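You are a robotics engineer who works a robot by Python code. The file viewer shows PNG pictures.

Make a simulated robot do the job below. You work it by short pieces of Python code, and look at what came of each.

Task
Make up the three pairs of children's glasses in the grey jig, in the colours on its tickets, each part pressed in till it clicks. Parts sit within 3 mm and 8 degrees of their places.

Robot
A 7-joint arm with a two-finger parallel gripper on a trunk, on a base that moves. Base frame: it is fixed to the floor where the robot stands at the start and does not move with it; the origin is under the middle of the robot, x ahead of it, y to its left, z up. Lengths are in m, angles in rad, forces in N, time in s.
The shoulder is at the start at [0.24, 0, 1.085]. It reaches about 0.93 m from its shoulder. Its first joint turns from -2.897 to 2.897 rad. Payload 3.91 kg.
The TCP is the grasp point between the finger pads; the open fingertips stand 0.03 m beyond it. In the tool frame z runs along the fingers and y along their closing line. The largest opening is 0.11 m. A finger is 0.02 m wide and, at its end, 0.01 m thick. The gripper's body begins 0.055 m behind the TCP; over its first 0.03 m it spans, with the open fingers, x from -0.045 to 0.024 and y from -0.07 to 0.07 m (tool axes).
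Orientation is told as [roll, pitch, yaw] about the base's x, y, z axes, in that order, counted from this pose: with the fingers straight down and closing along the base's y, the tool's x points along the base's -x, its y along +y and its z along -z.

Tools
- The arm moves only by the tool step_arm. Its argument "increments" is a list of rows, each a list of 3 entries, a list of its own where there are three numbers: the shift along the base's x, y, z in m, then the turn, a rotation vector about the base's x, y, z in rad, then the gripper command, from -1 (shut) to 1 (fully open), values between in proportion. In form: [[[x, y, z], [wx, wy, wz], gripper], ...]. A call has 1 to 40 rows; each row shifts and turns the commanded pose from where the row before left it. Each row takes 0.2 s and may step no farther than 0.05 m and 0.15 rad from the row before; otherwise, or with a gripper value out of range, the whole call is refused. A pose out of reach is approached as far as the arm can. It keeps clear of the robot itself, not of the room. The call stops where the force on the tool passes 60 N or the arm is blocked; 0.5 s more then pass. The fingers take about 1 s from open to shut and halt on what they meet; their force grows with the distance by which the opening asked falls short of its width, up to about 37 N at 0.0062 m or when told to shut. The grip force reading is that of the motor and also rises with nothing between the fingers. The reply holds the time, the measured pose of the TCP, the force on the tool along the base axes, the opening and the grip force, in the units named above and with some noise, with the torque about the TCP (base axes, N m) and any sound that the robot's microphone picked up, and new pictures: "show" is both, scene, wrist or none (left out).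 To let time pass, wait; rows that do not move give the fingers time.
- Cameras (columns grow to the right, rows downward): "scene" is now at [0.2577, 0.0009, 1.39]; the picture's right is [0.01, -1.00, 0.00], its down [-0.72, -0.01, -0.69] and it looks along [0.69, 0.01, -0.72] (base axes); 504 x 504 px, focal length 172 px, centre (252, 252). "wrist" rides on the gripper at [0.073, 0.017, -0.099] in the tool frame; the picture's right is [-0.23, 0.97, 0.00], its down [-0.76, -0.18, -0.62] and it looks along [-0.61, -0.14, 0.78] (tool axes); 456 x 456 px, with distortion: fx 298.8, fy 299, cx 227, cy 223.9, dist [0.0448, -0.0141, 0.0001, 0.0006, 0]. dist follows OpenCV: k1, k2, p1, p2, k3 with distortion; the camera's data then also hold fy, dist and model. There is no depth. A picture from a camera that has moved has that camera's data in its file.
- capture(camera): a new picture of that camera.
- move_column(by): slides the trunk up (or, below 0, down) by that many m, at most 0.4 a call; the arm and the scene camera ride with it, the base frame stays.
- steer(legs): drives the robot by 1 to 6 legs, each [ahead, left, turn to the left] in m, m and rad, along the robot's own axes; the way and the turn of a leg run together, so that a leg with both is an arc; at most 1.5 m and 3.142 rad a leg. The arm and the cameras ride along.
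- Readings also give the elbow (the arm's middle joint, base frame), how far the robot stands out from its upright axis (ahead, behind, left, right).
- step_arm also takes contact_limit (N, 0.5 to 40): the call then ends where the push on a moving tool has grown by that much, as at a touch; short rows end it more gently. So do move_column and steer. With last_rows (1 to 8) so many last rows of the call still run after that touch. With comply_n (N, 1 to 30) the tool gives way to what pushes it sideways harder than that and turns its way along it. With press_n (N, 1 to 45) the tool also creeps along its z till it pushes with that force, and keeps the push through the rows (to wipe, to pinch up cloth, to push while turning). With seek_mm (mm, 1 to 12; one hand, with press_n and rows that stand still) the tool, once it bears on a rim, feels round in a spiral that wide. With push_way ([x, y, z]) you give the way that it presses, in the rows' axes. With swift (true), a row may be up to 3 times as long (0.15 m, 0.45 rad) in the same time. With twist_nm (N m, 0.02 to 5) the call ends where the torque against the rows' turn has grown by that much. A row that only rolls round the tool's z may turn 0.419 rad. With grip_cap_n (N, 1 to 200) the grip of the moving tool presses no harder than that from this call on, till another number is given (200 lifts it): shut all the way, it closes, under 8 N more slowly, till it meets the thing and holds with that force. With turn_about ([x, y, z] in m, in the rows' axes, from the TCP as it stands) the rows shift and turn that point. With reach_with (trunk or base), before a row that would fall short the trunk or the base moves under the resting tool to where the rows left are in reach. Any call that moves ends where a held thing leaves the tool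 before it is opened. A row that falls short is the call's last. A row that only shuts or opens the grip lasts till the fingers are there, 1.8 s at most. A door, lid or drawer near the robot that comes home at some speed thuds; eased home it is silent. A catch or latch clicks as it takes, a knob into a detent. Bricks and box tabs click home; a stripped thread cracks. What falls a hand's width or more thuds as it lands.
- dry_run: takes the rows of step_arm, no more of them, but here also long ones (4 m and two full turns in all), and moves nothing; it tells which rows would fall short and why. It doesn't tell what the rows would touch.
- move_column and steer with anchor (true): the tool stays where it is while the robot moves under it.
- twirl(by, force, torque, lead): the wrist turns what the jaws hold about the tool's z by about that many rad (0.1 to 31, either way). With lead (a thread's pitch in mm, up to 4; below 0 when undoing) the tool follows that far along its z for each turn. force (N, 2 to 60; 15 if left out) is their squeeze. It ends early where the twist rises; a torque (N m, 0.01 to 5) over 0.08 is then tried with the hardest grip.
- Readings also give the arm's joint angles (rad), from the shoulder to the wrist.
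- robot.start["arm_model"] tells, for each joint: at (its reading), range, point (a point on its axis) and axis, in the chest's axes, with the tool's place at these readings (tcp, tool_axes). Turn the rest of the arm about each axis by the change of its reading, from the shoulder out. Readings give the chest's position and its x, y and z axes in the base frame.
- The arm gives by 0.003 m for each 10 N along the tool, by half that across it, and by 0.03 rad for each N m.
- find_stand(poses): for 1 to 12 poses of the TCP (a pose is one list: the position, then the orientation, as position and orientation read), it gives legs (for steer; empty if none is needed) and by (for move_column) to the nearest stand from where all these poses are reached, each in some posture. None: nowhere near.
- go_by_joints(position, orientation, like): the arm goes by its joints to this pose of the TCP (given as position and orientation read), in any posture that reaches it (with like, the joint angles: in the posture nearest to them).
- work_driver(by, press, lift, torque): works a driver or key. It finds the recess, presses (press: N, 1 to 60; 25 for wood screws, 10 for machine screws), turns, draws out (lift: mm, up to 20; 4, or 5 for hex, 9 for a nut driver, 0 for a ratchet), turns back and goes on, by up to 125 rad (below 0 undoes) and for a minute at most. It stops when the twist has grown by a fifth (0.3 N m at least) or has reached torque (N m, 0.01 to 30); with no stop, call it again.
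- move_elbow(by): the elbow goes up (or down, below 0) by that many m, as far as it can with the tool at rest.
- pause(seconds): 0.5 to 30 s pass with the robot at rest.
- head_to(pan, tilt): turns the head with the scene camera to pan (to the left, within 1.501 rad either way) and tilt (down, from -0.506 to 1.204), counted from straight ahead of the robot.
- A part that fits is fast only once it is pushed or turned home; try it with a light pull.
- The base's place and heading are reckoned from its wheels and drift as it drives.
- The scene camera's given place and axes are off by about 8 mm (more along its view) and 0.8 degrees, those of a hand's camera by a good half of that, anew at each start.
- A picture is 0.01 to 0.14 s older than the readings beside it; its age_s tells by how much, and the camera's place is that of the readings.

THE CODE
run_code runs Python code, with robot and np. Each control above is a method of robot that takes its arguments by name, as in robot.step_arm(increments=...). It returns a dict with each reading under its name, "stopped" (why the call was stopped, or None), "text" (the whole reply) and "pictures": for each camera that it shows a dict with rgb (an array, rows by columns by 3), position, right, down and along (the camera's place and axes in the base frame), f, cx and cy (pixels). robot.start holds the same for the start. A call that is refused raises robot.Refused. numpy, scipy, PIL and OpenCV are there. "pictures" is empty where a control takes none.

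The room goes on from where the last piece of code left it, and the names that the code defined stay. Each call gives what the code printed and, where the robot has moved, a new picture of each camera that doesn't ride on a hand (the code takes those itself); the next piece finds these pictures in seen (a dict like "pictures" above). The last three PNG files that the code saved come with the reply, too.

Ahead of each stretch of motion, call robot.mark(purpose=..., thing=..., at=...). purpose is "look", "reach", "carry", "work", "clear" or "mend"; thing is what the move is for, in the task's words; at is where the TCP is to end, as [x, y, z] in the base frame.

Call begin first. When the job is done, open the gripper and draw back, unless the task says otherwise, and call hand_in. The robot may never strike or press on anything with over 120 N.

Request:
begin()

```text
The code runs in /workdir/runs/start0.
t: 0.0
position: [0.3618, 0.2396, 1.1581]
orientation: [-0.001, 0.0, 0.0]
wrist_force: [0.0, 0.1, 0.3]
moment: [0.01, 0.02, 0.0]
grip_width: 0.1101
finger_force: 0.1
joint angles: [0.122, 1.894, -0.82, 2.208, -0.826, 1.909, -0.796]
elbow: [0.5726, -0.0144, 1.2221]
trunk travel left (down, up): [-0.6, 0.082]
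robot x, y, heading: [0.0011, -0.0003, 0.001]
stands out: [0.651, 0.34, 0.34, 0.34]
chest position: [0.1392, 0.0009, 1.0844]
chest axes: [[1.0, 0.0, 0.0], [0.0, 1.0, 0.0], [0.0, 0.0, 1.0]]
head pan, tilt: [0.01, 0.805]
at 0 s; pictures: scene
```

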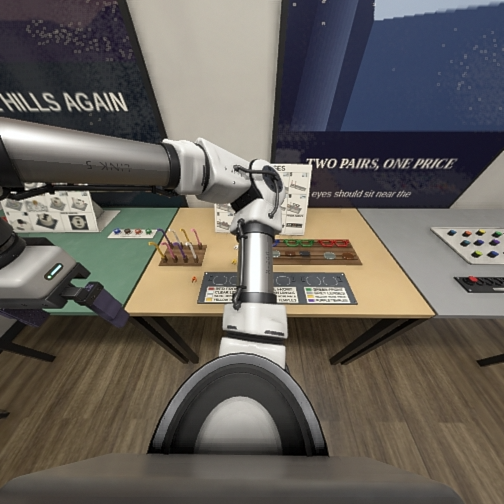

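```python
import pprint
from PIL import Image
s=robot.start
for k,v in s.items():
    if k=='pictures':
        for c,p in v.items():
            print(c,{kk:(vv if kk!='rgb' else vv.shape) for kk,vv in p.items()})
    else: print(k,v)
r=robot.capture(camera='wrist')
p=r['pictures']['wrist']
print({kk:(vv if kk!='rgb' else vv.shape) for kk,vv in p.items()})
Image.fromarray(p['rgb']).resize((912,912),Image.LANCZOS).save('w0.png')
im=s['pictures']['scene']['rgb']
Image.fromarray(im[150:330,120:440]).resize((1600,900),Image.LANCZOS).save('s0.png')
print([m for m in dir(robot) if not m.startswith('_')])
```

```text
stopped None
text t: 0.0
position: [0.3618, 0.2396, 1.1581]
orientation: [-0.001, 0.0, 0.0]
wrist_force: [0.0, 0.1, 0.3]
moment: [0.01, 0.02, 0.0]
grip_width: 0.1101
finger_force: 0.1
joint angles: [0.122, 1.894, -0.82, 2.208, -0.826, 1.909, -0.796]
elbow: [0.5726, -0.0144, 1.2221]
trunk travel left (down, up): [-0.6, 0.082]
robot x, y, heading: [0.0011, -0.0003, 0.001]
stands out: [0.651, 0.34, 0.34, 0.34]
chest position: [0.1392, 0.0009, 1.0844]
chest axes: [[1.0, 0.0, 0.0], [0.0, 1.0, 0.0], [0.0, 0.0, 1.0]]
head pan, tilt: [0.01, 0.805]
t 0.0
position [0.3618, 0.2396, 1.1581]
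orientation [-0.001, 0.0, 0.0]
wrist_force [0.0, 0.1, 0.3]
moment [0.01, 0.02, 0.0]
grip_width 0.1101
finger_force 0.1
joint angles [0.122, 1.894, -0.82, 2.208, -0.826, 1.909, -0.796]
elbow [0.5726, -0.0144, 1.2221]
trunk travel left (down, up) [-0.6, 0.082]
robot x, y, heading [0.0011, -0.0003, 0.001]
stands out [0.651, 0.34, 0.34, 0.34]
chest position [0.1392, 0.0009, 1.0844]
chest axes [[1.0, 0.0, 0.0], [0.0, 1.0, 0.0], [0.0, 0.0, 1.0]]
head pan, tilt [0.01, 0.805]
scene {'position': array([2.577e-01, 9.000e-04, 1.390e+00]), 'right': array([ 0.0103, -0.9999,  0.    ]), 'down': array([-0.7205, -0.0074, -0.6934]), 'along': array([ 0.6934,  0.0071, -0.7205]), 'f': 171.8, 'cx': 252.0, 'cy': 252.0, 'age_s': 0.044, 'rgb': (504, 504, 3)}
wrist {'position': array([0.2873, 0.2566, 1.2572]), 'right': array([ 0.226 ,  0.9742, -0.0011]), 'down': array([ 0.7619, -0.176 ,  0.6234]), 'along': array([ 0.6071, -0.1418, -0.7819]), 'f': 298.8, 'cx': 227.0, 'cy': 223.9, 'fy': 299.0, 'dist': array([ 0.0448, -0.0141,  0.0001,  0.0006,  0.    ]), 'model': 'radial', 'age_s': 0.045, 'rgb': (456, 456, 3)}
arm_model {'at': [0.1227, 1.89316, -0.81961, 2.20784, -0.82572, 1.90922, -0.79587], 'range': [[-2.86234, 2.86234], [-1.15192, 2.16421], [-2.56563, 2.56563], [0.03491, 2.56563], [-2.86234, 2.86234], [-2.00713, 2.00713], [-3.00197, 3.00197]], 'point': [[0.1, 0.0, 0.1], [0.1, 0.0, 0.0], [0.2017, -0.0125, 0.0342], [0.4345, -0.0153, 0.1369], [0.3825, 0.0748, 0.1977], [0.2208, 0.2397, 0.279], [0.2208, 0.2397, 0.209]], 'axis': [[0.0, 0.0, -1.0], [-0.1225, -0.9925, 0.0], [0.9413, -0.1162, 0.3169], [-0.3134, -0.649, 0.6932], [-0.6605, 0.6735, 0.3319], [-0.714, -0.7001, -0.0002], [0.0002, 0.0001, -1.0]], 'slides': [False, False, False, False, False, False, False], 'tcp': [0.2208, 0.2397, 0.074], 'tool_axes':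 [[-1.0, -0.0005, -0.0002], [-0.0005, 1.0, 0.0001], [0.0002, 0.0001, -1.0]]}
{'position': array([0.2873, 0.2566, 1.2572]), 'right': array([ 0.226 ,  0.9742, -0.0011]), 'down': array([ 0.7619, -0.176 ,  0.6234]), 'along': array([ 0.6071, -0.1418, -0.7819]), 'f': 298.8, 'cx': 227.0, 'cy': 223.9, 'fy': 299.0, 'dist': array([ 0.0448, -0.0141,  0.0001,  0.0006,  0.    ]), 'model': 'radial', 'age_s': 0.045, 'rgb': (456, 456, 3)}
['Refused', 'start']
at 0 s; pictures: w0.png, s0.png
```

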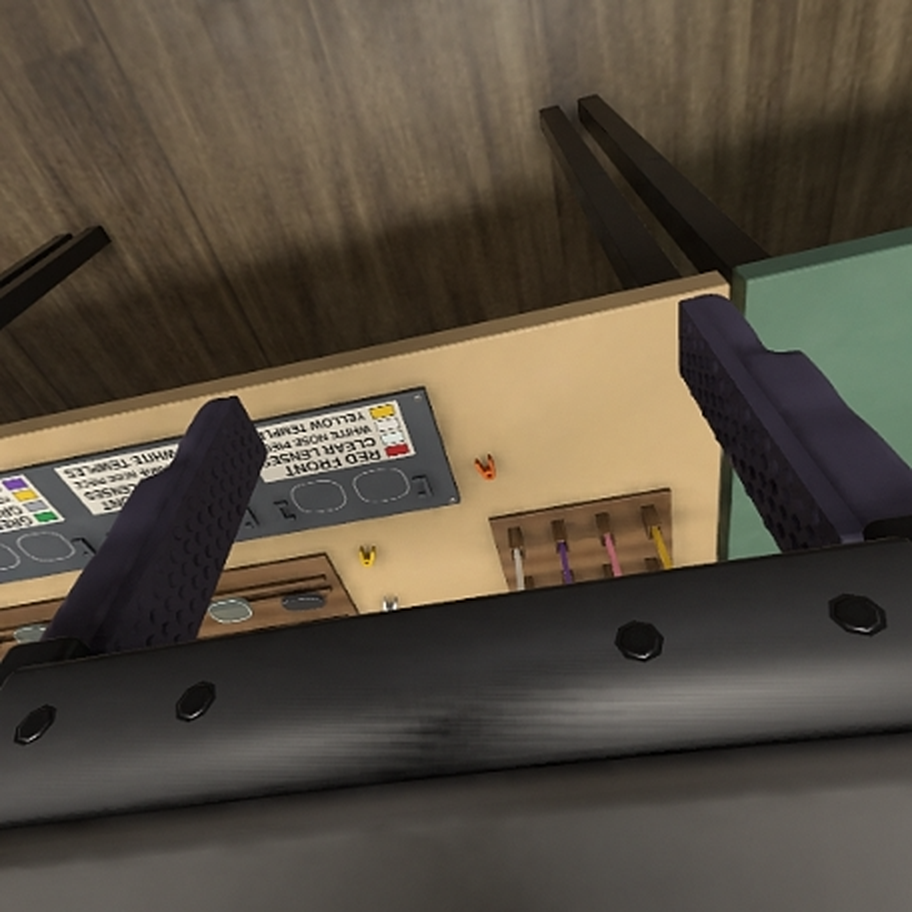

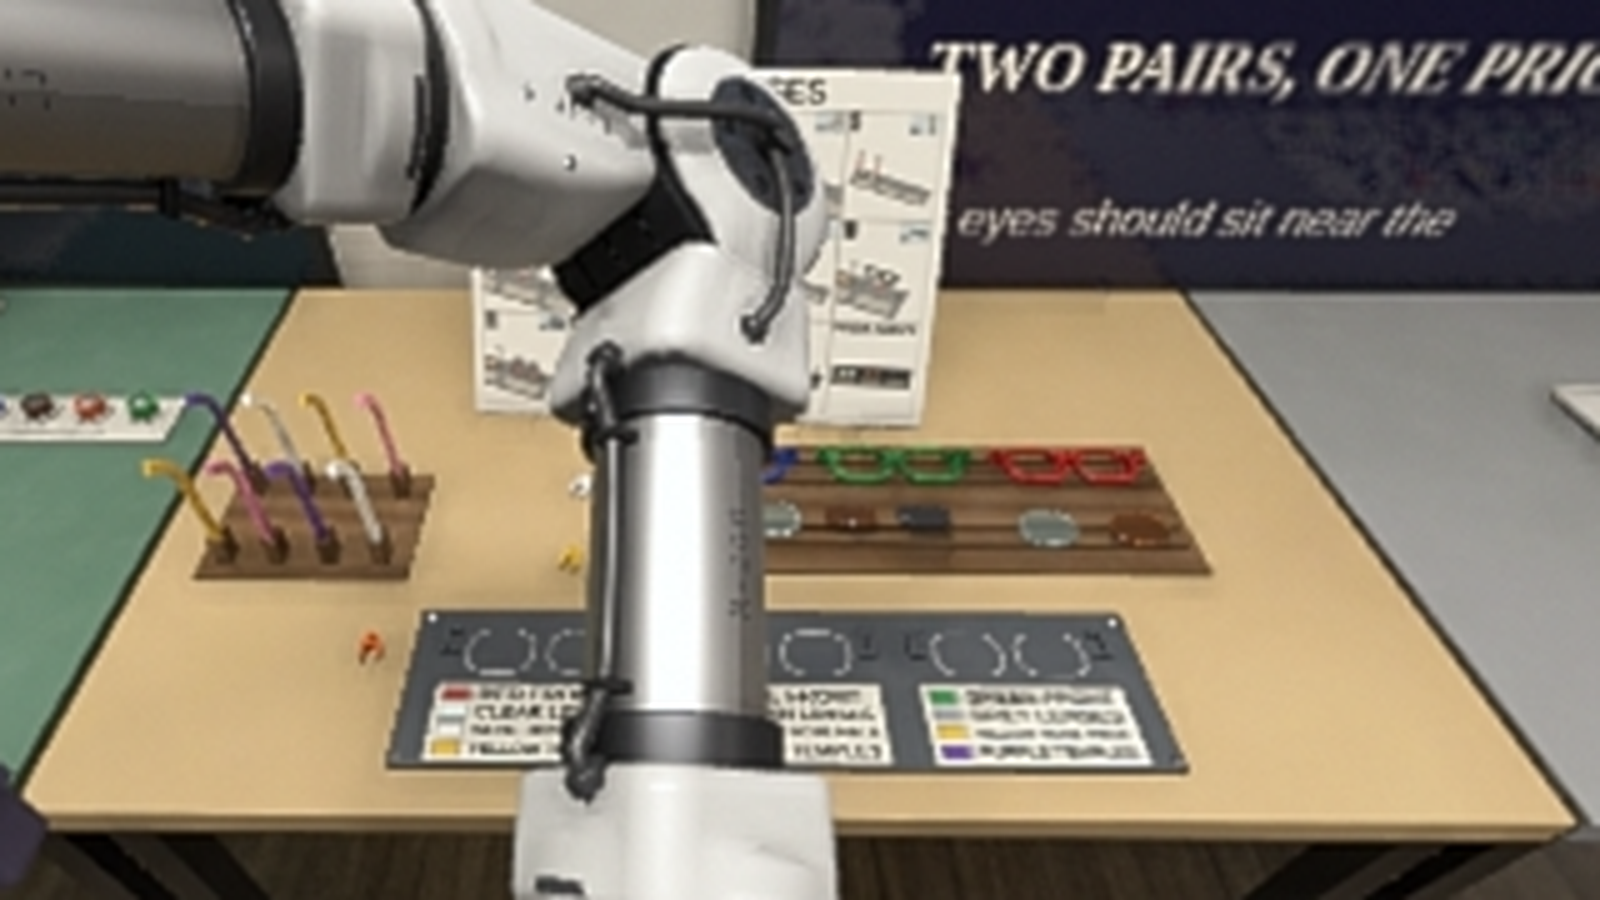

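```python
import cv2, pickle, os
from scipy.spatial.transform import Rotation as Rot
from PIL import Image, ImageDraw
R0=np.diag([-1.,1.,-1.])
def Rtool(o): return Rot.from_euler('xyz',o).as_matrix()@R0
def ori(R): return Rot.from_matrix(R@R0.T).as_euler('xyz')
def Kof(p): return np.array([[p['f'],0,p['cx']],[0,p.get('fy',p['f']),p['cy']],[0,0,1.]])
def Rc(p): return np.array([p['right'],p['down'],p['along']]).T
def ray(p,uv):
    uv=np.array(uv,float).reshape(-1,1,2)
    n=cv2.undistortPoints(uv,Kof(p),np.array(p.get('dist',np.zeros(5)),float)).reshape(-1,2)
    d=np.c_[n,np.ones(len(n))]@Rc(p).T
    return d/np.linalg.norm(d,axis=1)[:,None]
def onz(p,uv,z):
    d=ray(p,uv);o=np.array(p['position']);t=(z-o[2])/d[:,2]
    return o+d*t[:,None]
def proj(p,X):
    X=np.array(X,float).reshape(-1,3);c=(X-np.array(p['position']))@Rc(p)
    return cv2.projectPoints(c,np.zeros(3),np.zeros(3),Kof(p),np.array(p.get('dist',np.zeros(5)),float))[0].reshape(-1,2)
def tri(obs):
    A=np.zeros((3,3));b=np.zeros(3)
    for p,uv in obs:
        d=ray(p,uv)[0];M=np.eye(3)-np.outer(d,d);A+=M;b+=M@np.array(p['position'])
    X=np.linalg.solve(A,b)
    return X,[np.round(proj(p,X)[0]-uv,1) for p,uv in obs]
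PICS={}
def cap(cam,name=None,n=4):
    ims=[];ps=[]
    for i in range(n):
        r=robot.capture(camera=cam);p=r['pictures'][cam];ims.append(p['rgb'].astype(np.float32));ps.append(p)
    p=dict(p);p['rgb']=np.clip(np.mean(ims,0)+.5,0,255).astype(np.uint8)
    for k in('position','right','down','along'): p[k]=np.mean([q[k] for q in ps],0)
    if name: PICS[name]=p
    return p
def crop(p,box,sc,fn,grid=0):
    x0,y0,x1,y1=box
    im=Image.fromarray(p['rgb'][y0:y1,x0:x1]).resize((int((x1-x0)*sc),int((y1-y0)*sc)),Image.LANCZOS)
    if grid:
        d=ImageDraw.Draw(im)
        for x in range((x0//grid+1)*grid,x1,grid):
            d.line([((x-x0+.5)*sc,0),((x-x0+.5)*sc,8)],fill=(0,255,255));d.text(((x-x0+.5)*sc+2,8),str(x),fill=(0,255,255))
        for y in range((y0//grid+1)*grid,y1,grid):
            d.line([(0,(y-y0+.5)*sc),(8,(y-y0+.5)*sc)],fill=(0,255,255));d.text((10,(y-y0+.5)*sc-5),str(y),fill=(0,255,255))
    im.save(fn)
S0=cap('scene','s0');W0=cap('wrist','w0')
r=robot.capture(camera='wrist');print(r.keys(), r['text'])
def f(x,y): return (120+x/5-.5,150+y/5-.5)
def g(x,y): return (x/2-.5,y/2-.5)
for a,b in [((370,648),(486,466)),((388,767),(426,388)),((424,612),(460,503)),((195,575),(671,489)),((408,575),(490,517)),((570,558),(367,555)),((15,818),(724,279))]:
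    print(tri([(S0,f(*a)),(W0,g(*b))]))
crop(W0,(0,170,380,320),4,'a.png')
crop(S0,(200,155,330,245),10,'b.png')
```

```text
dict_keys(['stopped', 'text', 'taken', 'pictures']) taken
(array([0.60416114, 0.21010178, 0.88486048]), [array([0.2, 1. ]), array([0.8, 2.1])])
(array([0.52037054, 0.17993456, 0.87850302]), [array([0. , 0.2]), array([0.1, 0.4])])
(array([0.63952662, 0.17965798, 0.88315204]), [array([0.1, 0.5]), array([0.4, 1.1])])
(array([0.66771383, 0.35809322, 0.88386242]), [array([0.4, 1.4]), array([1.6, 3.1])])
(array([0.67724264, 0.20076094, 0.87363084]), [array([0.3, 1.5]), array([1.3, 3.2])])
(array([0.695397  , 0.07700673, 0.87670044]), [array([0.2, 1.1]), array([0.8, 2.2])])
(array([0.47361417, 0.38445492, 0.89960541]), [array([-0. ,  0.6]), array([0.4, 1.3])])
at 0 s; pictures: a.png, b.png
```

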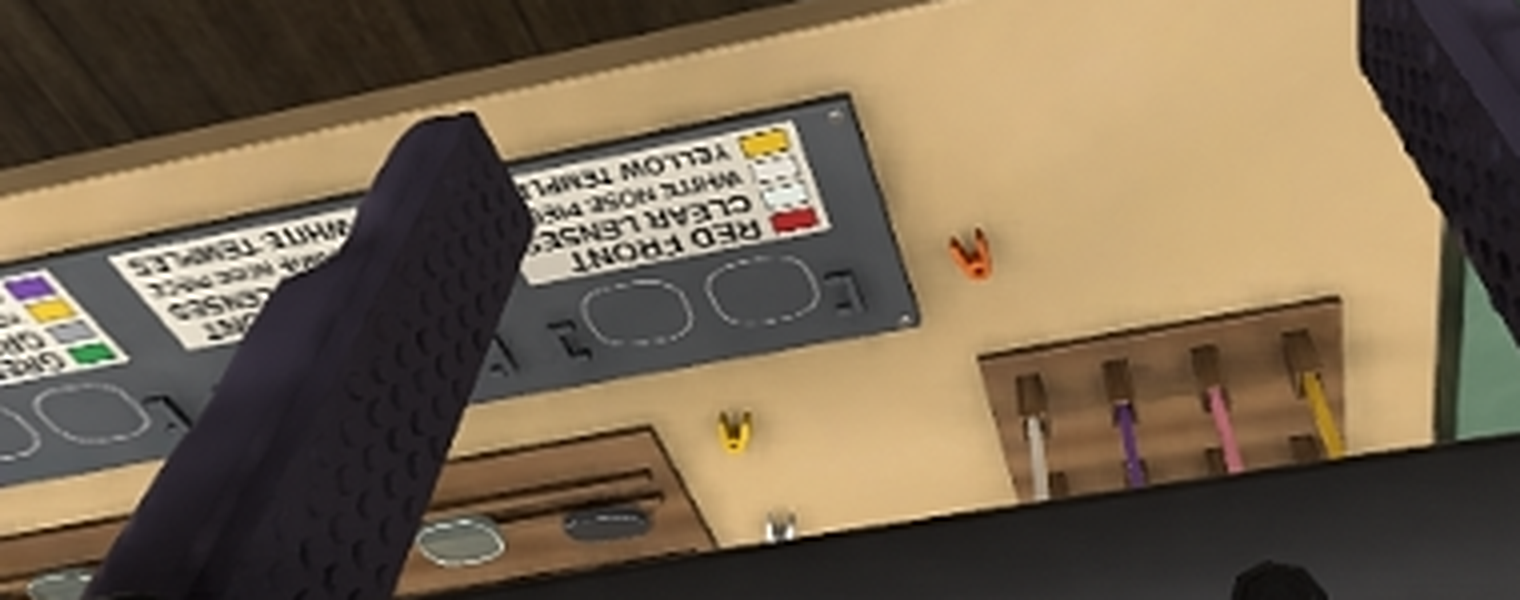

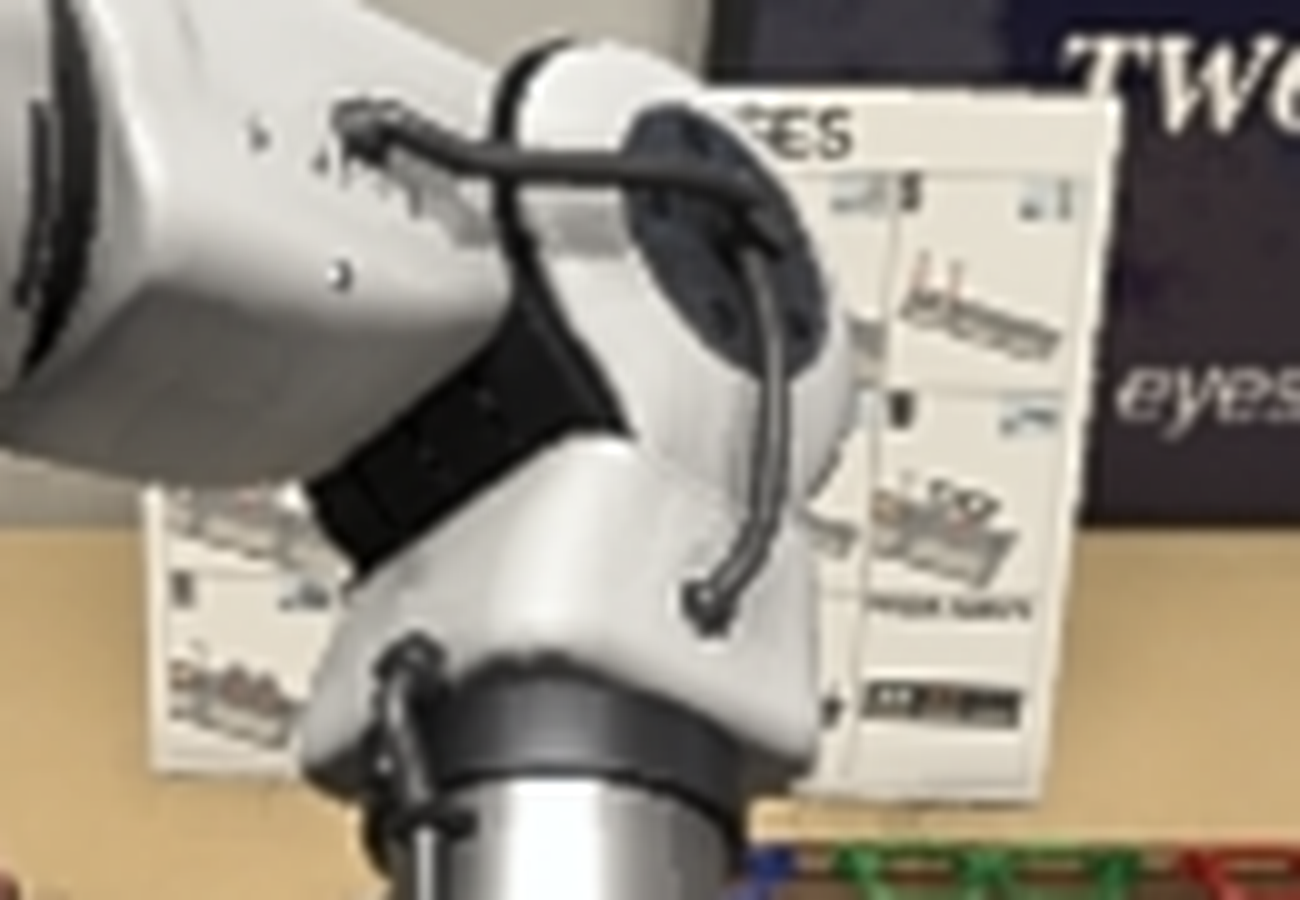

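```python
ZT=0.875
for n,a in dict(sheetL=(478,410),sheetR=(920,424),rackFR=(1210,573),rackBR=(1147,447),red=(1070,478),green=(895,478),jigFR=(1188,770),jigBR=(1120,614),jigFL=(388,767),jigBL=(424,612),tabBL=(297,290),tabBR=(1185,290),tabFR=(1580,822),tBL=(245,476),tBR=(434,476)).items():
    print(n,onz(S0,f(*a),ZT).round(3))
for a in [(958,72),(770,72)]:
    d=ray(S0,f(*a))[0]
    for x in (0.9,0.95,1.0): print(S0['position']+d*(x-S0['position'][0])/d[0])
print(robot.dry_run(increments=[[[0.25,-0.25,0.0],[0,-0.7,0],1]])['text'])
print(robot.dry_run(increments=[[[0.25,-0.5,-0.25],[0,0,0],1]])['text'])
print(robot.find_stand(poses=[[0.6,0.12,0.89,0,0,0],[0.8,-0.3,0.89,0,0,0],[0.75,0.33,0.93,0,0,0],[0.6,-0.25,0.89,0,0,1.57]]))
```

```text
sheetL [[0.885 0.181 0.875]]
sheetR [[ 0.869 -0.231  0.875]]
rackFR [[ 0.692 -0.421  0.875]]
rackBR [[ 0.839 -0.428  0.875]]
red [[ 0.798 -0.346  0.875]]
green [[ 0.797 -0.195  0.875]]
jigFR [[ 0.526 -0.336  0.875]]
jigBR [[ 0.652 -0.337  0.875]]
jigFL [[0.523 0.181 0.875]]
jigBL [[0.648 0.183 0.875]]
tabBL [[1.091 0.415 0.875]]
tabBR [[ 1.102 -0.57   0.875]]
tabFR [[ 0.494 -0.564  0.875]]
tBL [[0.794 0.369 0.875]]
tBR [[0.795 0.205 0.875]]
[ 0.9        -0.19970994  1.17020988]
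[ 0.95       -0.21532647  1.15310027]
[ 1.         -0.230943    1.13599065]
[ 0.9        -0.06805096  1.1697443 ]
[ 0.95       -0.07341846  1.15259844]
[ 1.         -0.07878596  1.13545258]
every row is in reach
every row is in reach
{'stopped': None, 'text': 'legs: [[0.075, 0.0, 0.0]]\nby: 0.0', 'legs': [[0.075, 0.0, 0.0]], 'by': 0.0, 'pictures': {}}
at 0 s; pictures: scene
```

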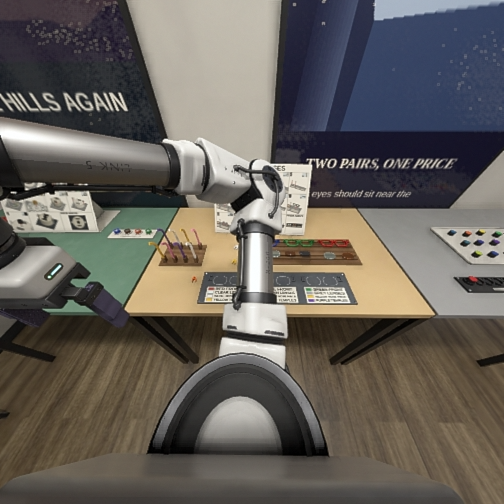

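```python
ST={'r':robot.start,'g':1.0}
LOG=[]
def cur():
    r=ST['r'];return np.array(r['position']),Rtool(r['orientation'])
def RR(yaw=0,pitch=0,roll=0):  # first yaw about z, then pitch about base y, roll about base x
    return Rot.from_euler('x',roll).as_matrix()@Rot.from_euler('y',pitch).as_matrix()@Rot.from_euler('z',yaw).as_matrix()@R0
def brief(r):
    keys=['t','position','orientation','wrist_force','moment','grip_width','finger_force','stopped']
    print({k:r.get(k) for k in keys})
    known=('t:','position','orientation','wrist_force','moment','grip_width','finger_force','joint angles','elbow','trunk travel','robot x','stands out','chest','head pan')
    for l in r['text'].split('\n'):
        if not l.startswith(known): print('   >>',l)
def step(rows,quiet=False,**kw):
    r=robot.step_arm(increments=rows,**kw);ST['r']=r;ST['g']=rows[-1][2];LOG.append(r)
    if not quiet: brief(r)
    return r
def rows_to(way,R1=None,g=None,v=0.04,w=0.13,p0=None,Rs=None,rf=(0,1),nmin=2,gf=0):
    # smooth path through the way points (corners rounded), turning over the part rf of the path
    pc,Rcur=cur()
    if p0 is not None: pc=np.array(p0,float)
    if Rs is not None: Rcur=Rs
    way=np.array(way,float).reshape(-1,3);P=np.vstack([pc,way])
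    pts=[P[0]]
    for i in range(1,len(P)-1):
        a=P[i]-P[i-1];b=P[i+1]-P[i];la=np.linalg.norm(a);lb=np.linalg.norm(b);rr=min(0.04,la*.45,lb*.45)
        A=P[i]-a/la*rr;B=P[i]+b/lb*rr
        for t in np.linspace(0,1,9): pts.append((1-t)**2*A+2*t*(1-t)*P[i]+t*t*B)
    pts.append(P[-1]);pts=np.array(pts)
    sl=np.r_[0,np.cumsum(np.linalg.norm(np.diff(pts,axis=0),axis=1))];L=sl[-1]
    rv=np.zeros(3) if R1 is None else Rot.from_matrix(R1@Rcur.T).as_rotvec()
    n=max(nmin,int(np.ceil(max(L/v,np.linalg.norm(rv)/w/(rf[1]-rf[0]))))+1)
    while True:
        wt=np.ones(n)
        if n>=3: wt[0]=wt[-1]=0.5
        u=np.r_[0,np.cumsum(wt)]/wt.sum()
        Q=np.array([np.interp(u*L,sl,pts[:,k]) for k in range(3)]).T if L>1e-9 else np.tile(P[0],(n+1,1))
        ur=np.clip((u-rf[0])/(rf[1]-rf[0]),0,1)
        dQ=np.diff(Q,axis=0);dR=np.diff(ur)[:,None]*rv
        if np.linalg.norm(dQ,axis=1).max()<0.0495 and np.linalg.norm(dR,axis=1).max()<0.149: break
        n+=1
    g0=ST['g'];g=g0 if g is None else g
    return [[dQ[i].tolist(),dR[i].tolist(),float(g if u[i+1]>gf else g0)] for i in range(n)]
def go(way,R1=None,g=None,quiet=False,kw={},**k):
    return step(rows_to(way,R1,g,**k),quiet=quiet,**kw)
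robot.mark(purpose='look',thing='tickets and instruction sheet',at=[0.72,-0.02,1.125])
go([0.56,-0.03,1.13],RR(0.228,-0.12))
W1=cap('wrist','w1');S1=cap('scene','s1')
Image.fromarray(W1['rgb'][::-1,::-1]).resize((1368,1368),Image.LANCZOS).save('a.png')
print(ST['r']['joint angles'],ST['r']['elbow'])
```

```text
{'t': 2.6, 'position': [0.5592, -0.0319, 1.1307], 'orientation': [-0.024, -0.12, 0.229], 'wrist_force': [1.0, 0.4, -0.1], 'moment': [0.0, 0.0, 0.01], 'grip_width': 0.1101, 'finger_force': 0.0, 'stopped': None}
   >> joints allow a turn about the tool's z of: [0.524, -0.698]
[1.311, 1.862, -0.927, 2.208, -1.037, 1.805, -2.306] [0.3529, -0.3181, 1.2056]
at 3 s; pictures: scene, a.png
```

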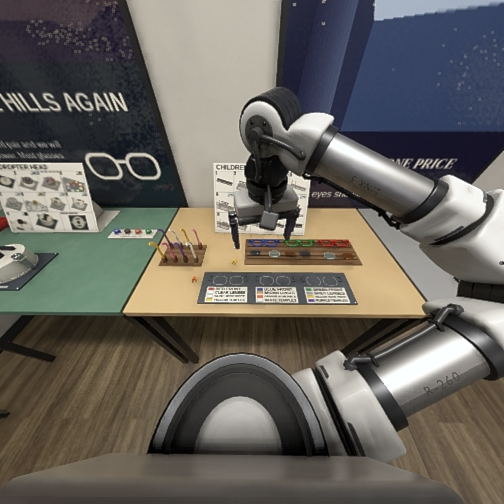

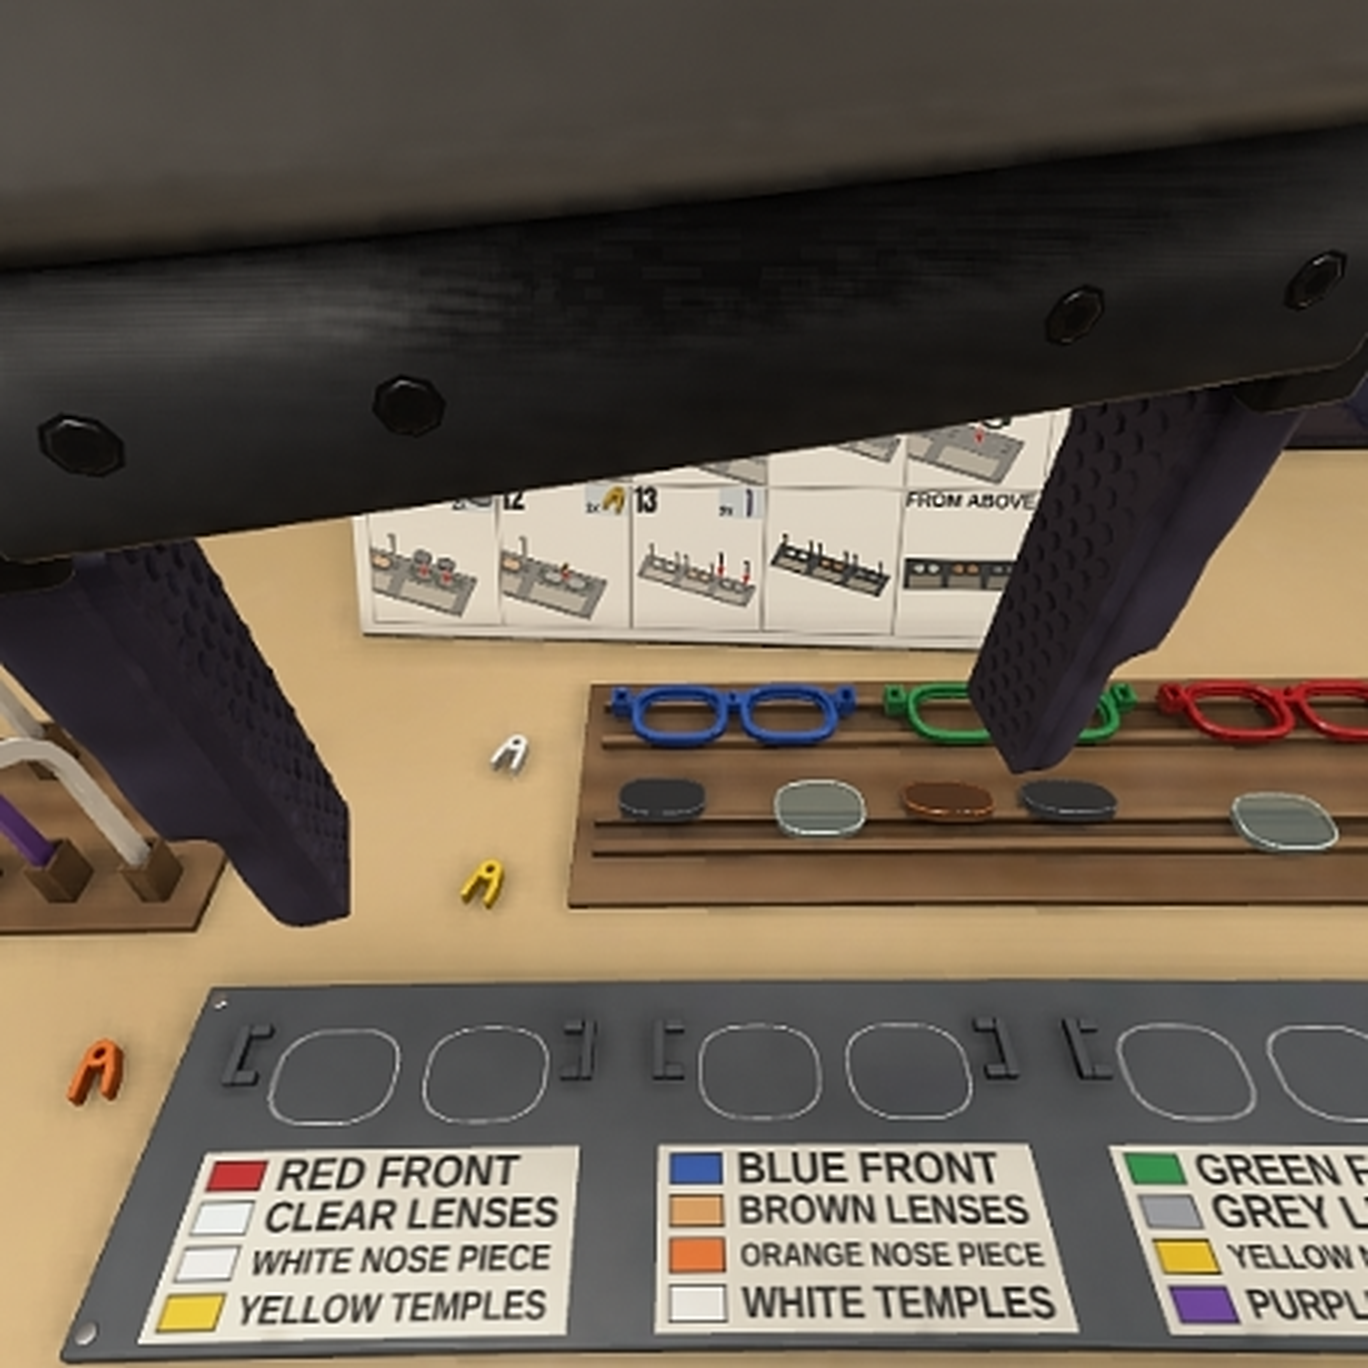

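```python
def flip(p):
    q=dict(p);q['rgb']=p['rgb'][::-1,::-1].copy();q['right']=-np.array(p['right']);q['down']=-np.array(p['down']);q['cx']=455-p['cx'];q['cy']=455-p['cy']
    d=np.array(p['dist'],float);d[2:4]*=-1;q['dist']=d;return q
def rect(p,O,ex,ey,w,h,res,interp=cv2.INTER_LANCZOS4):
    # resample picture on the plane O+u*ex+v*ey
    u,v=np.meshgrid(np.arange(int(w/res))*res,np.arange(int(h/res))*res)
    X=np.array(O)+u[...,None]*np.array(ex)+v[...,None]*np.array(ey)
    c=(X.reshape(-1,3)-np.array(p['position']))@Rc(p)
    x=c[:,0]/c[:,2];y=c[:,1]/c[:,2];r2=x*x+y*y;k1,k2,p1,p2,k3=p.get('dist',np.zeros(5))
    s=1+k1*r2+k2*r2*r2
    xd=x*s+2*p1*x*y+p2*(r2+2*x*x);yd=y*s+p1*(r2+2*y*y)+2*p2*x*y
    mx=(xd*p['f']+p['cx']);my=(yd*p.get('fy',p['f'])+p['cy'])
    bad=(c[:,2]<=0)|((r2>2.2)&('dist' in p));mx[bad]=-10;my[bad]=-10
    return cv2.remap(p['rgb'],mx.reshape(u.shape).astype(np.float32),my.reshape(u.shape).astype(np.float32),interp)
F1=flip(W1)
crop(F1,(140,215,456,315),5,'a.png',20)
crop(S1,(140,155,370,315),6,'b.png',10)
print(tri([(S1,(216,232.5)),(F1,(120.5,211))]))
print(onz(F1,[(120.5,211),(333,216)],ZT))
```

```text
(array([0.96219025, 0.19931413, 0.80276602]), [array([0.1, 0.4]), array([-0.2, -0.9])])
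[[ 0.87487163  0.15827302  0.875     ]
 [ 0.85985227 -0.21216073  0.875     ]]
at 3 s; pictures: a.png, b.png
```

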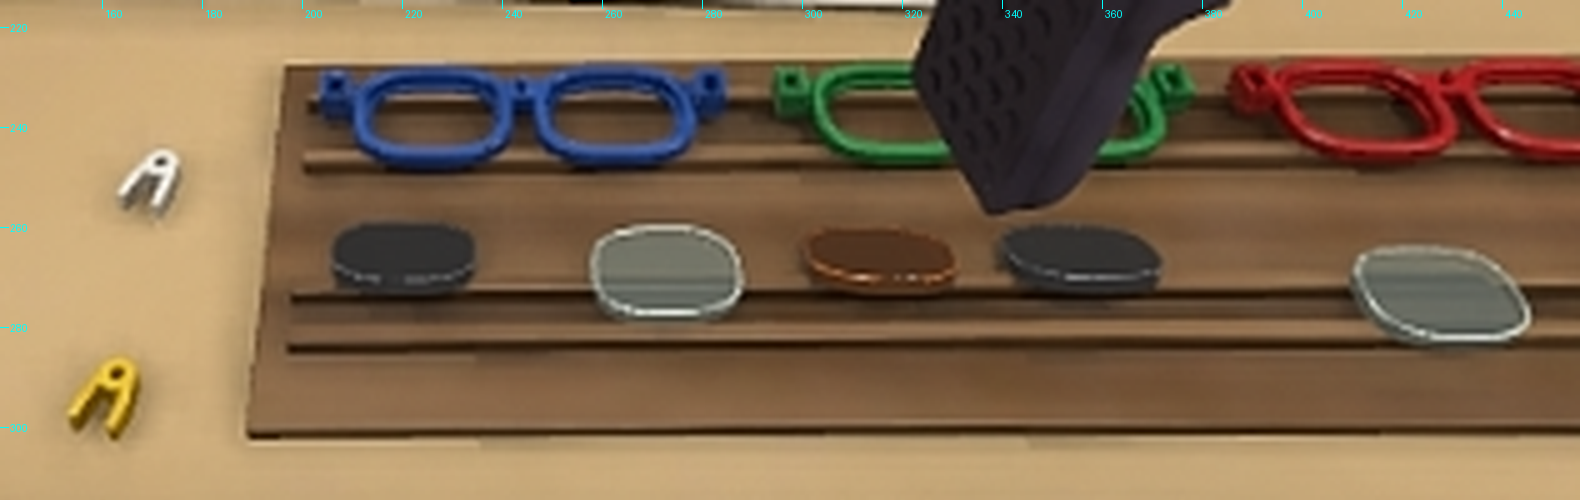

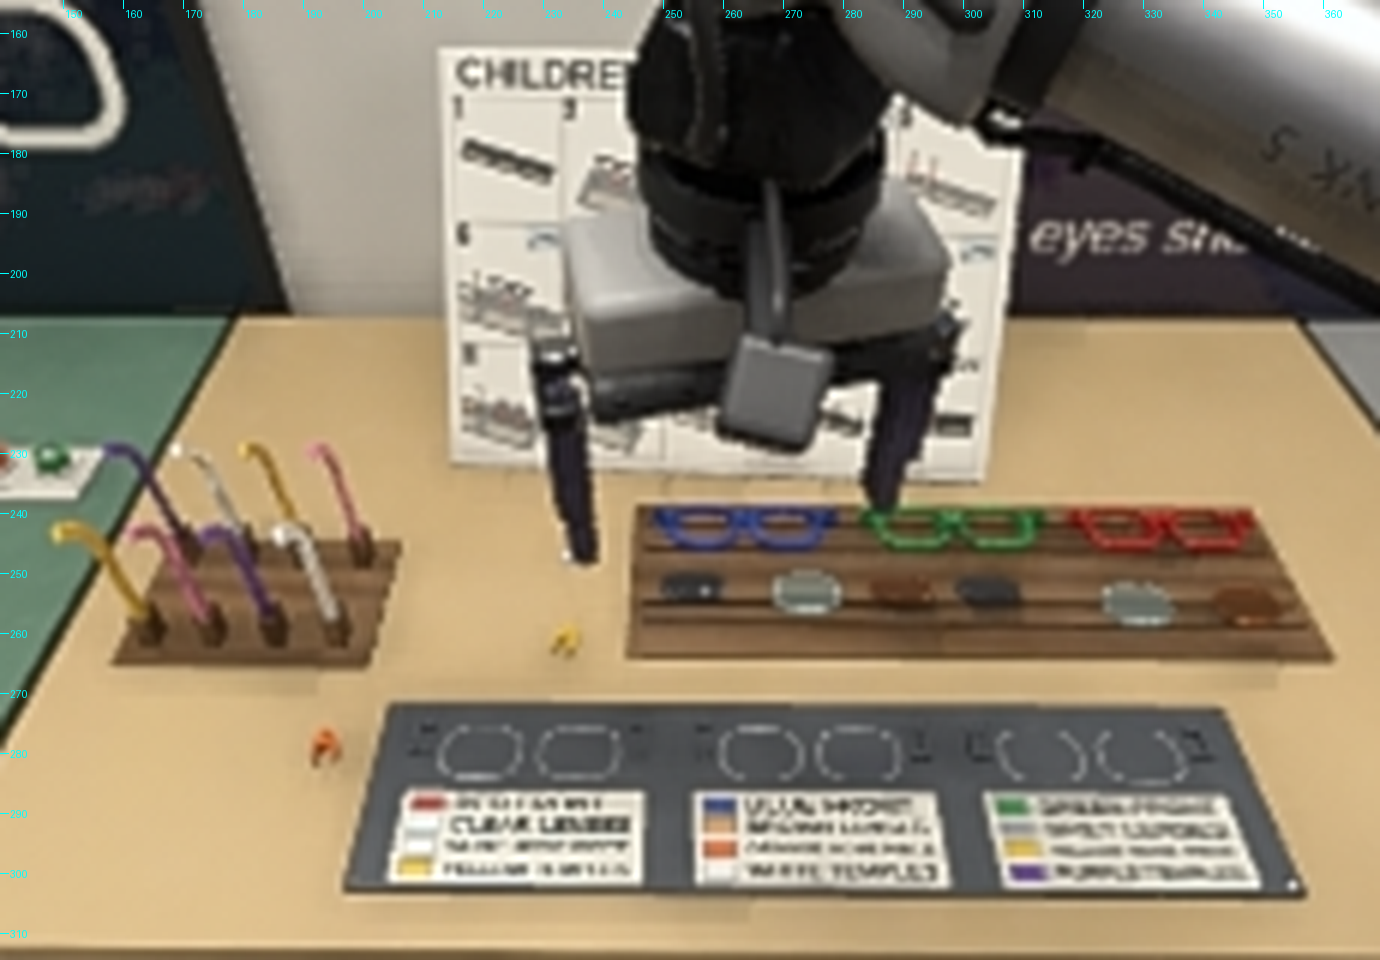

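```python
Rr=RR(0.228,-0.78)
camT=np.array([0.073,0.017,-0.099])
P=np.array([0.62,-0.02,1.14])-Rr@camT
print(P)
print(robot.dry_run(increments=rows_to(P,Rr))['text'])
go(P,Rr)
W2=cap('wrist','w2',8);S2=cap('scene','s2')
F2=flip(W2)
crop(F2,(0,130,456,456),3.5,'a.png',20)
print(ST['r']['joint angles'],ST['r']['elbow'])
```

```text
[ 0.74290997 -0.02005988  1.12233267]
every row is in reach
{'t': 4.4, 'position': [0.7427, -0.0179, 1.1212], 'orientation': [-0.223, -0.751, 0.317], 'wrist_force': [0.2, 0.1, -0.2], 'moment': [0.01, 0.0, 0.02], 'grip_width': 0.1101, 'finger_force': 0.1, 'stopped': None}
   >> joints allow a turn about the tool's z of: [5.585, -0.698]
[1.175, 1.794, -1.152, 2.154, -1.824, 1.393, -2.311] [0.4022, -0.3079, 1.1783]
at 4 s; pictures: scene, a.png
```

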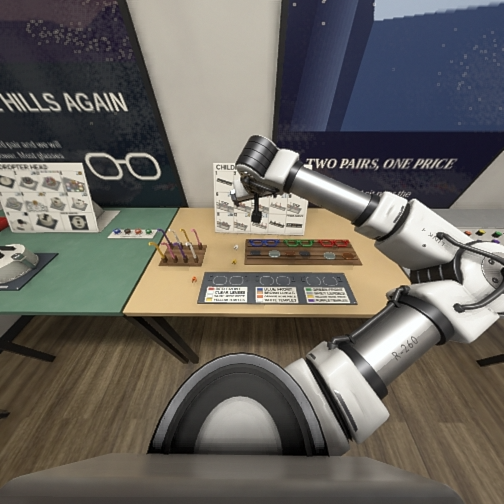

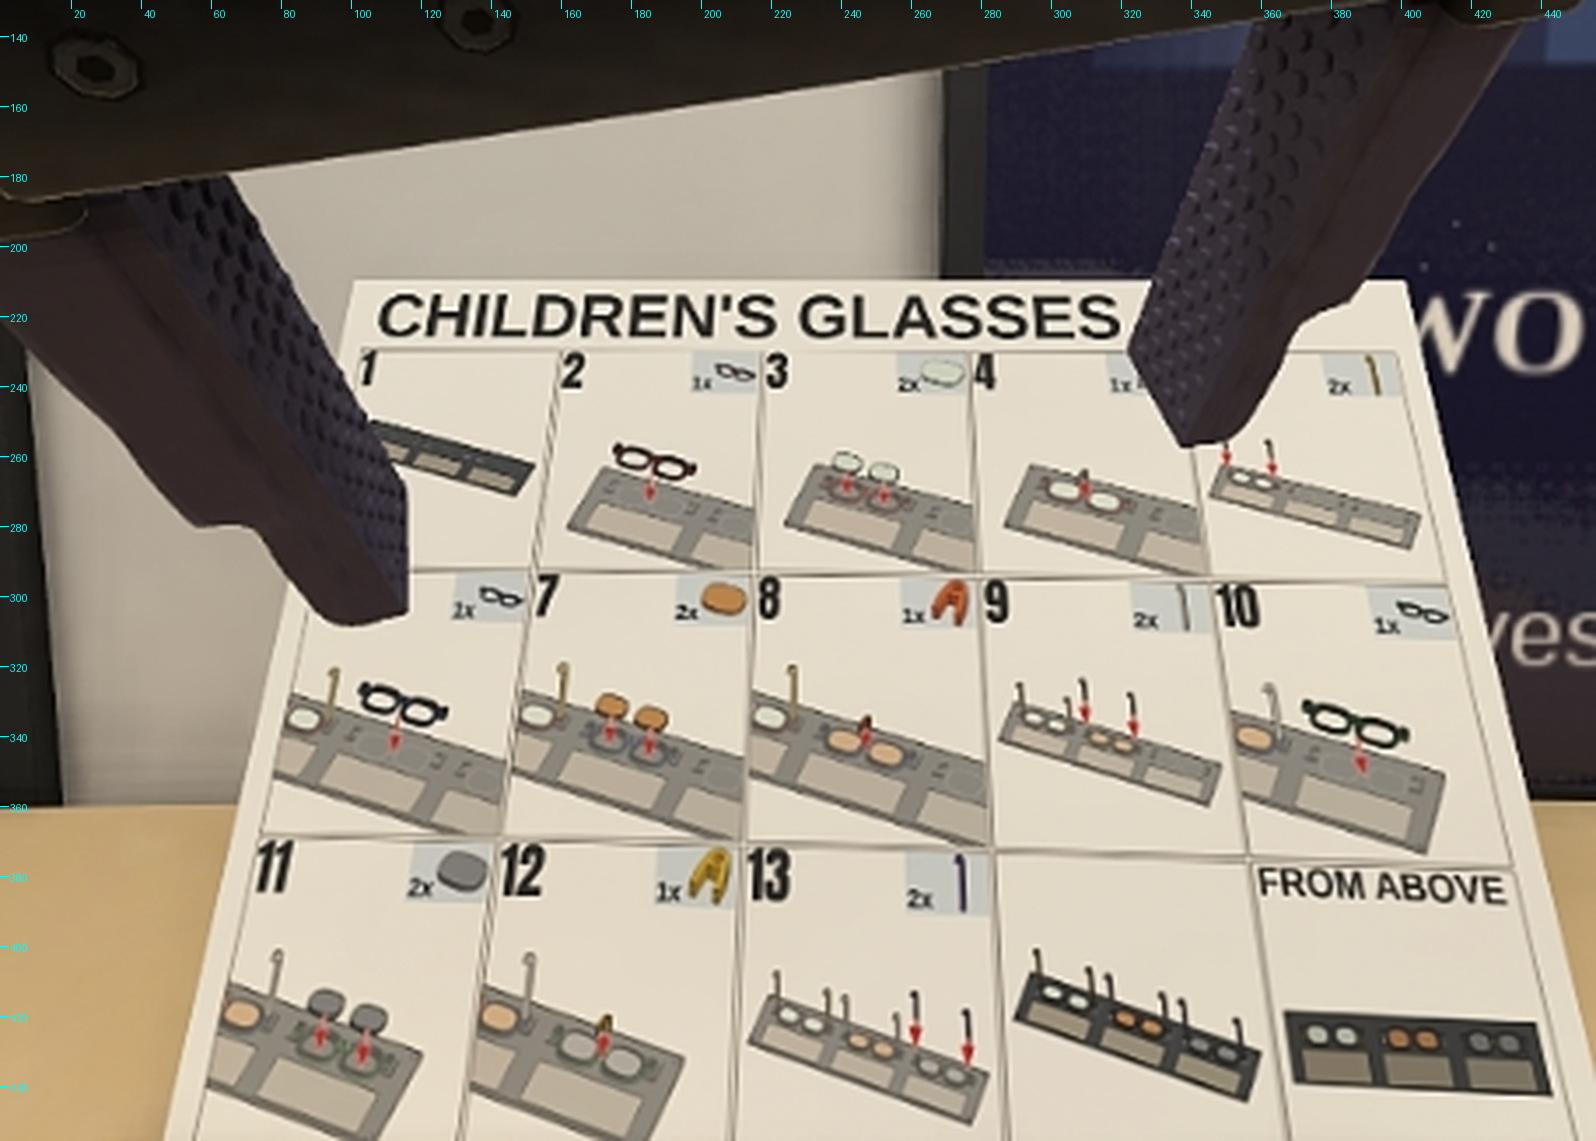

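```python
crop(F2,(270,370,456,456),9,'a.png')
crop(F2,(60,365,280,456),7.5,'b.png')
crop(F2,(75,285,290,372),7.5,'c.png')
```

```text
at 4 s; pictures: a.png, b.png, c.png
```

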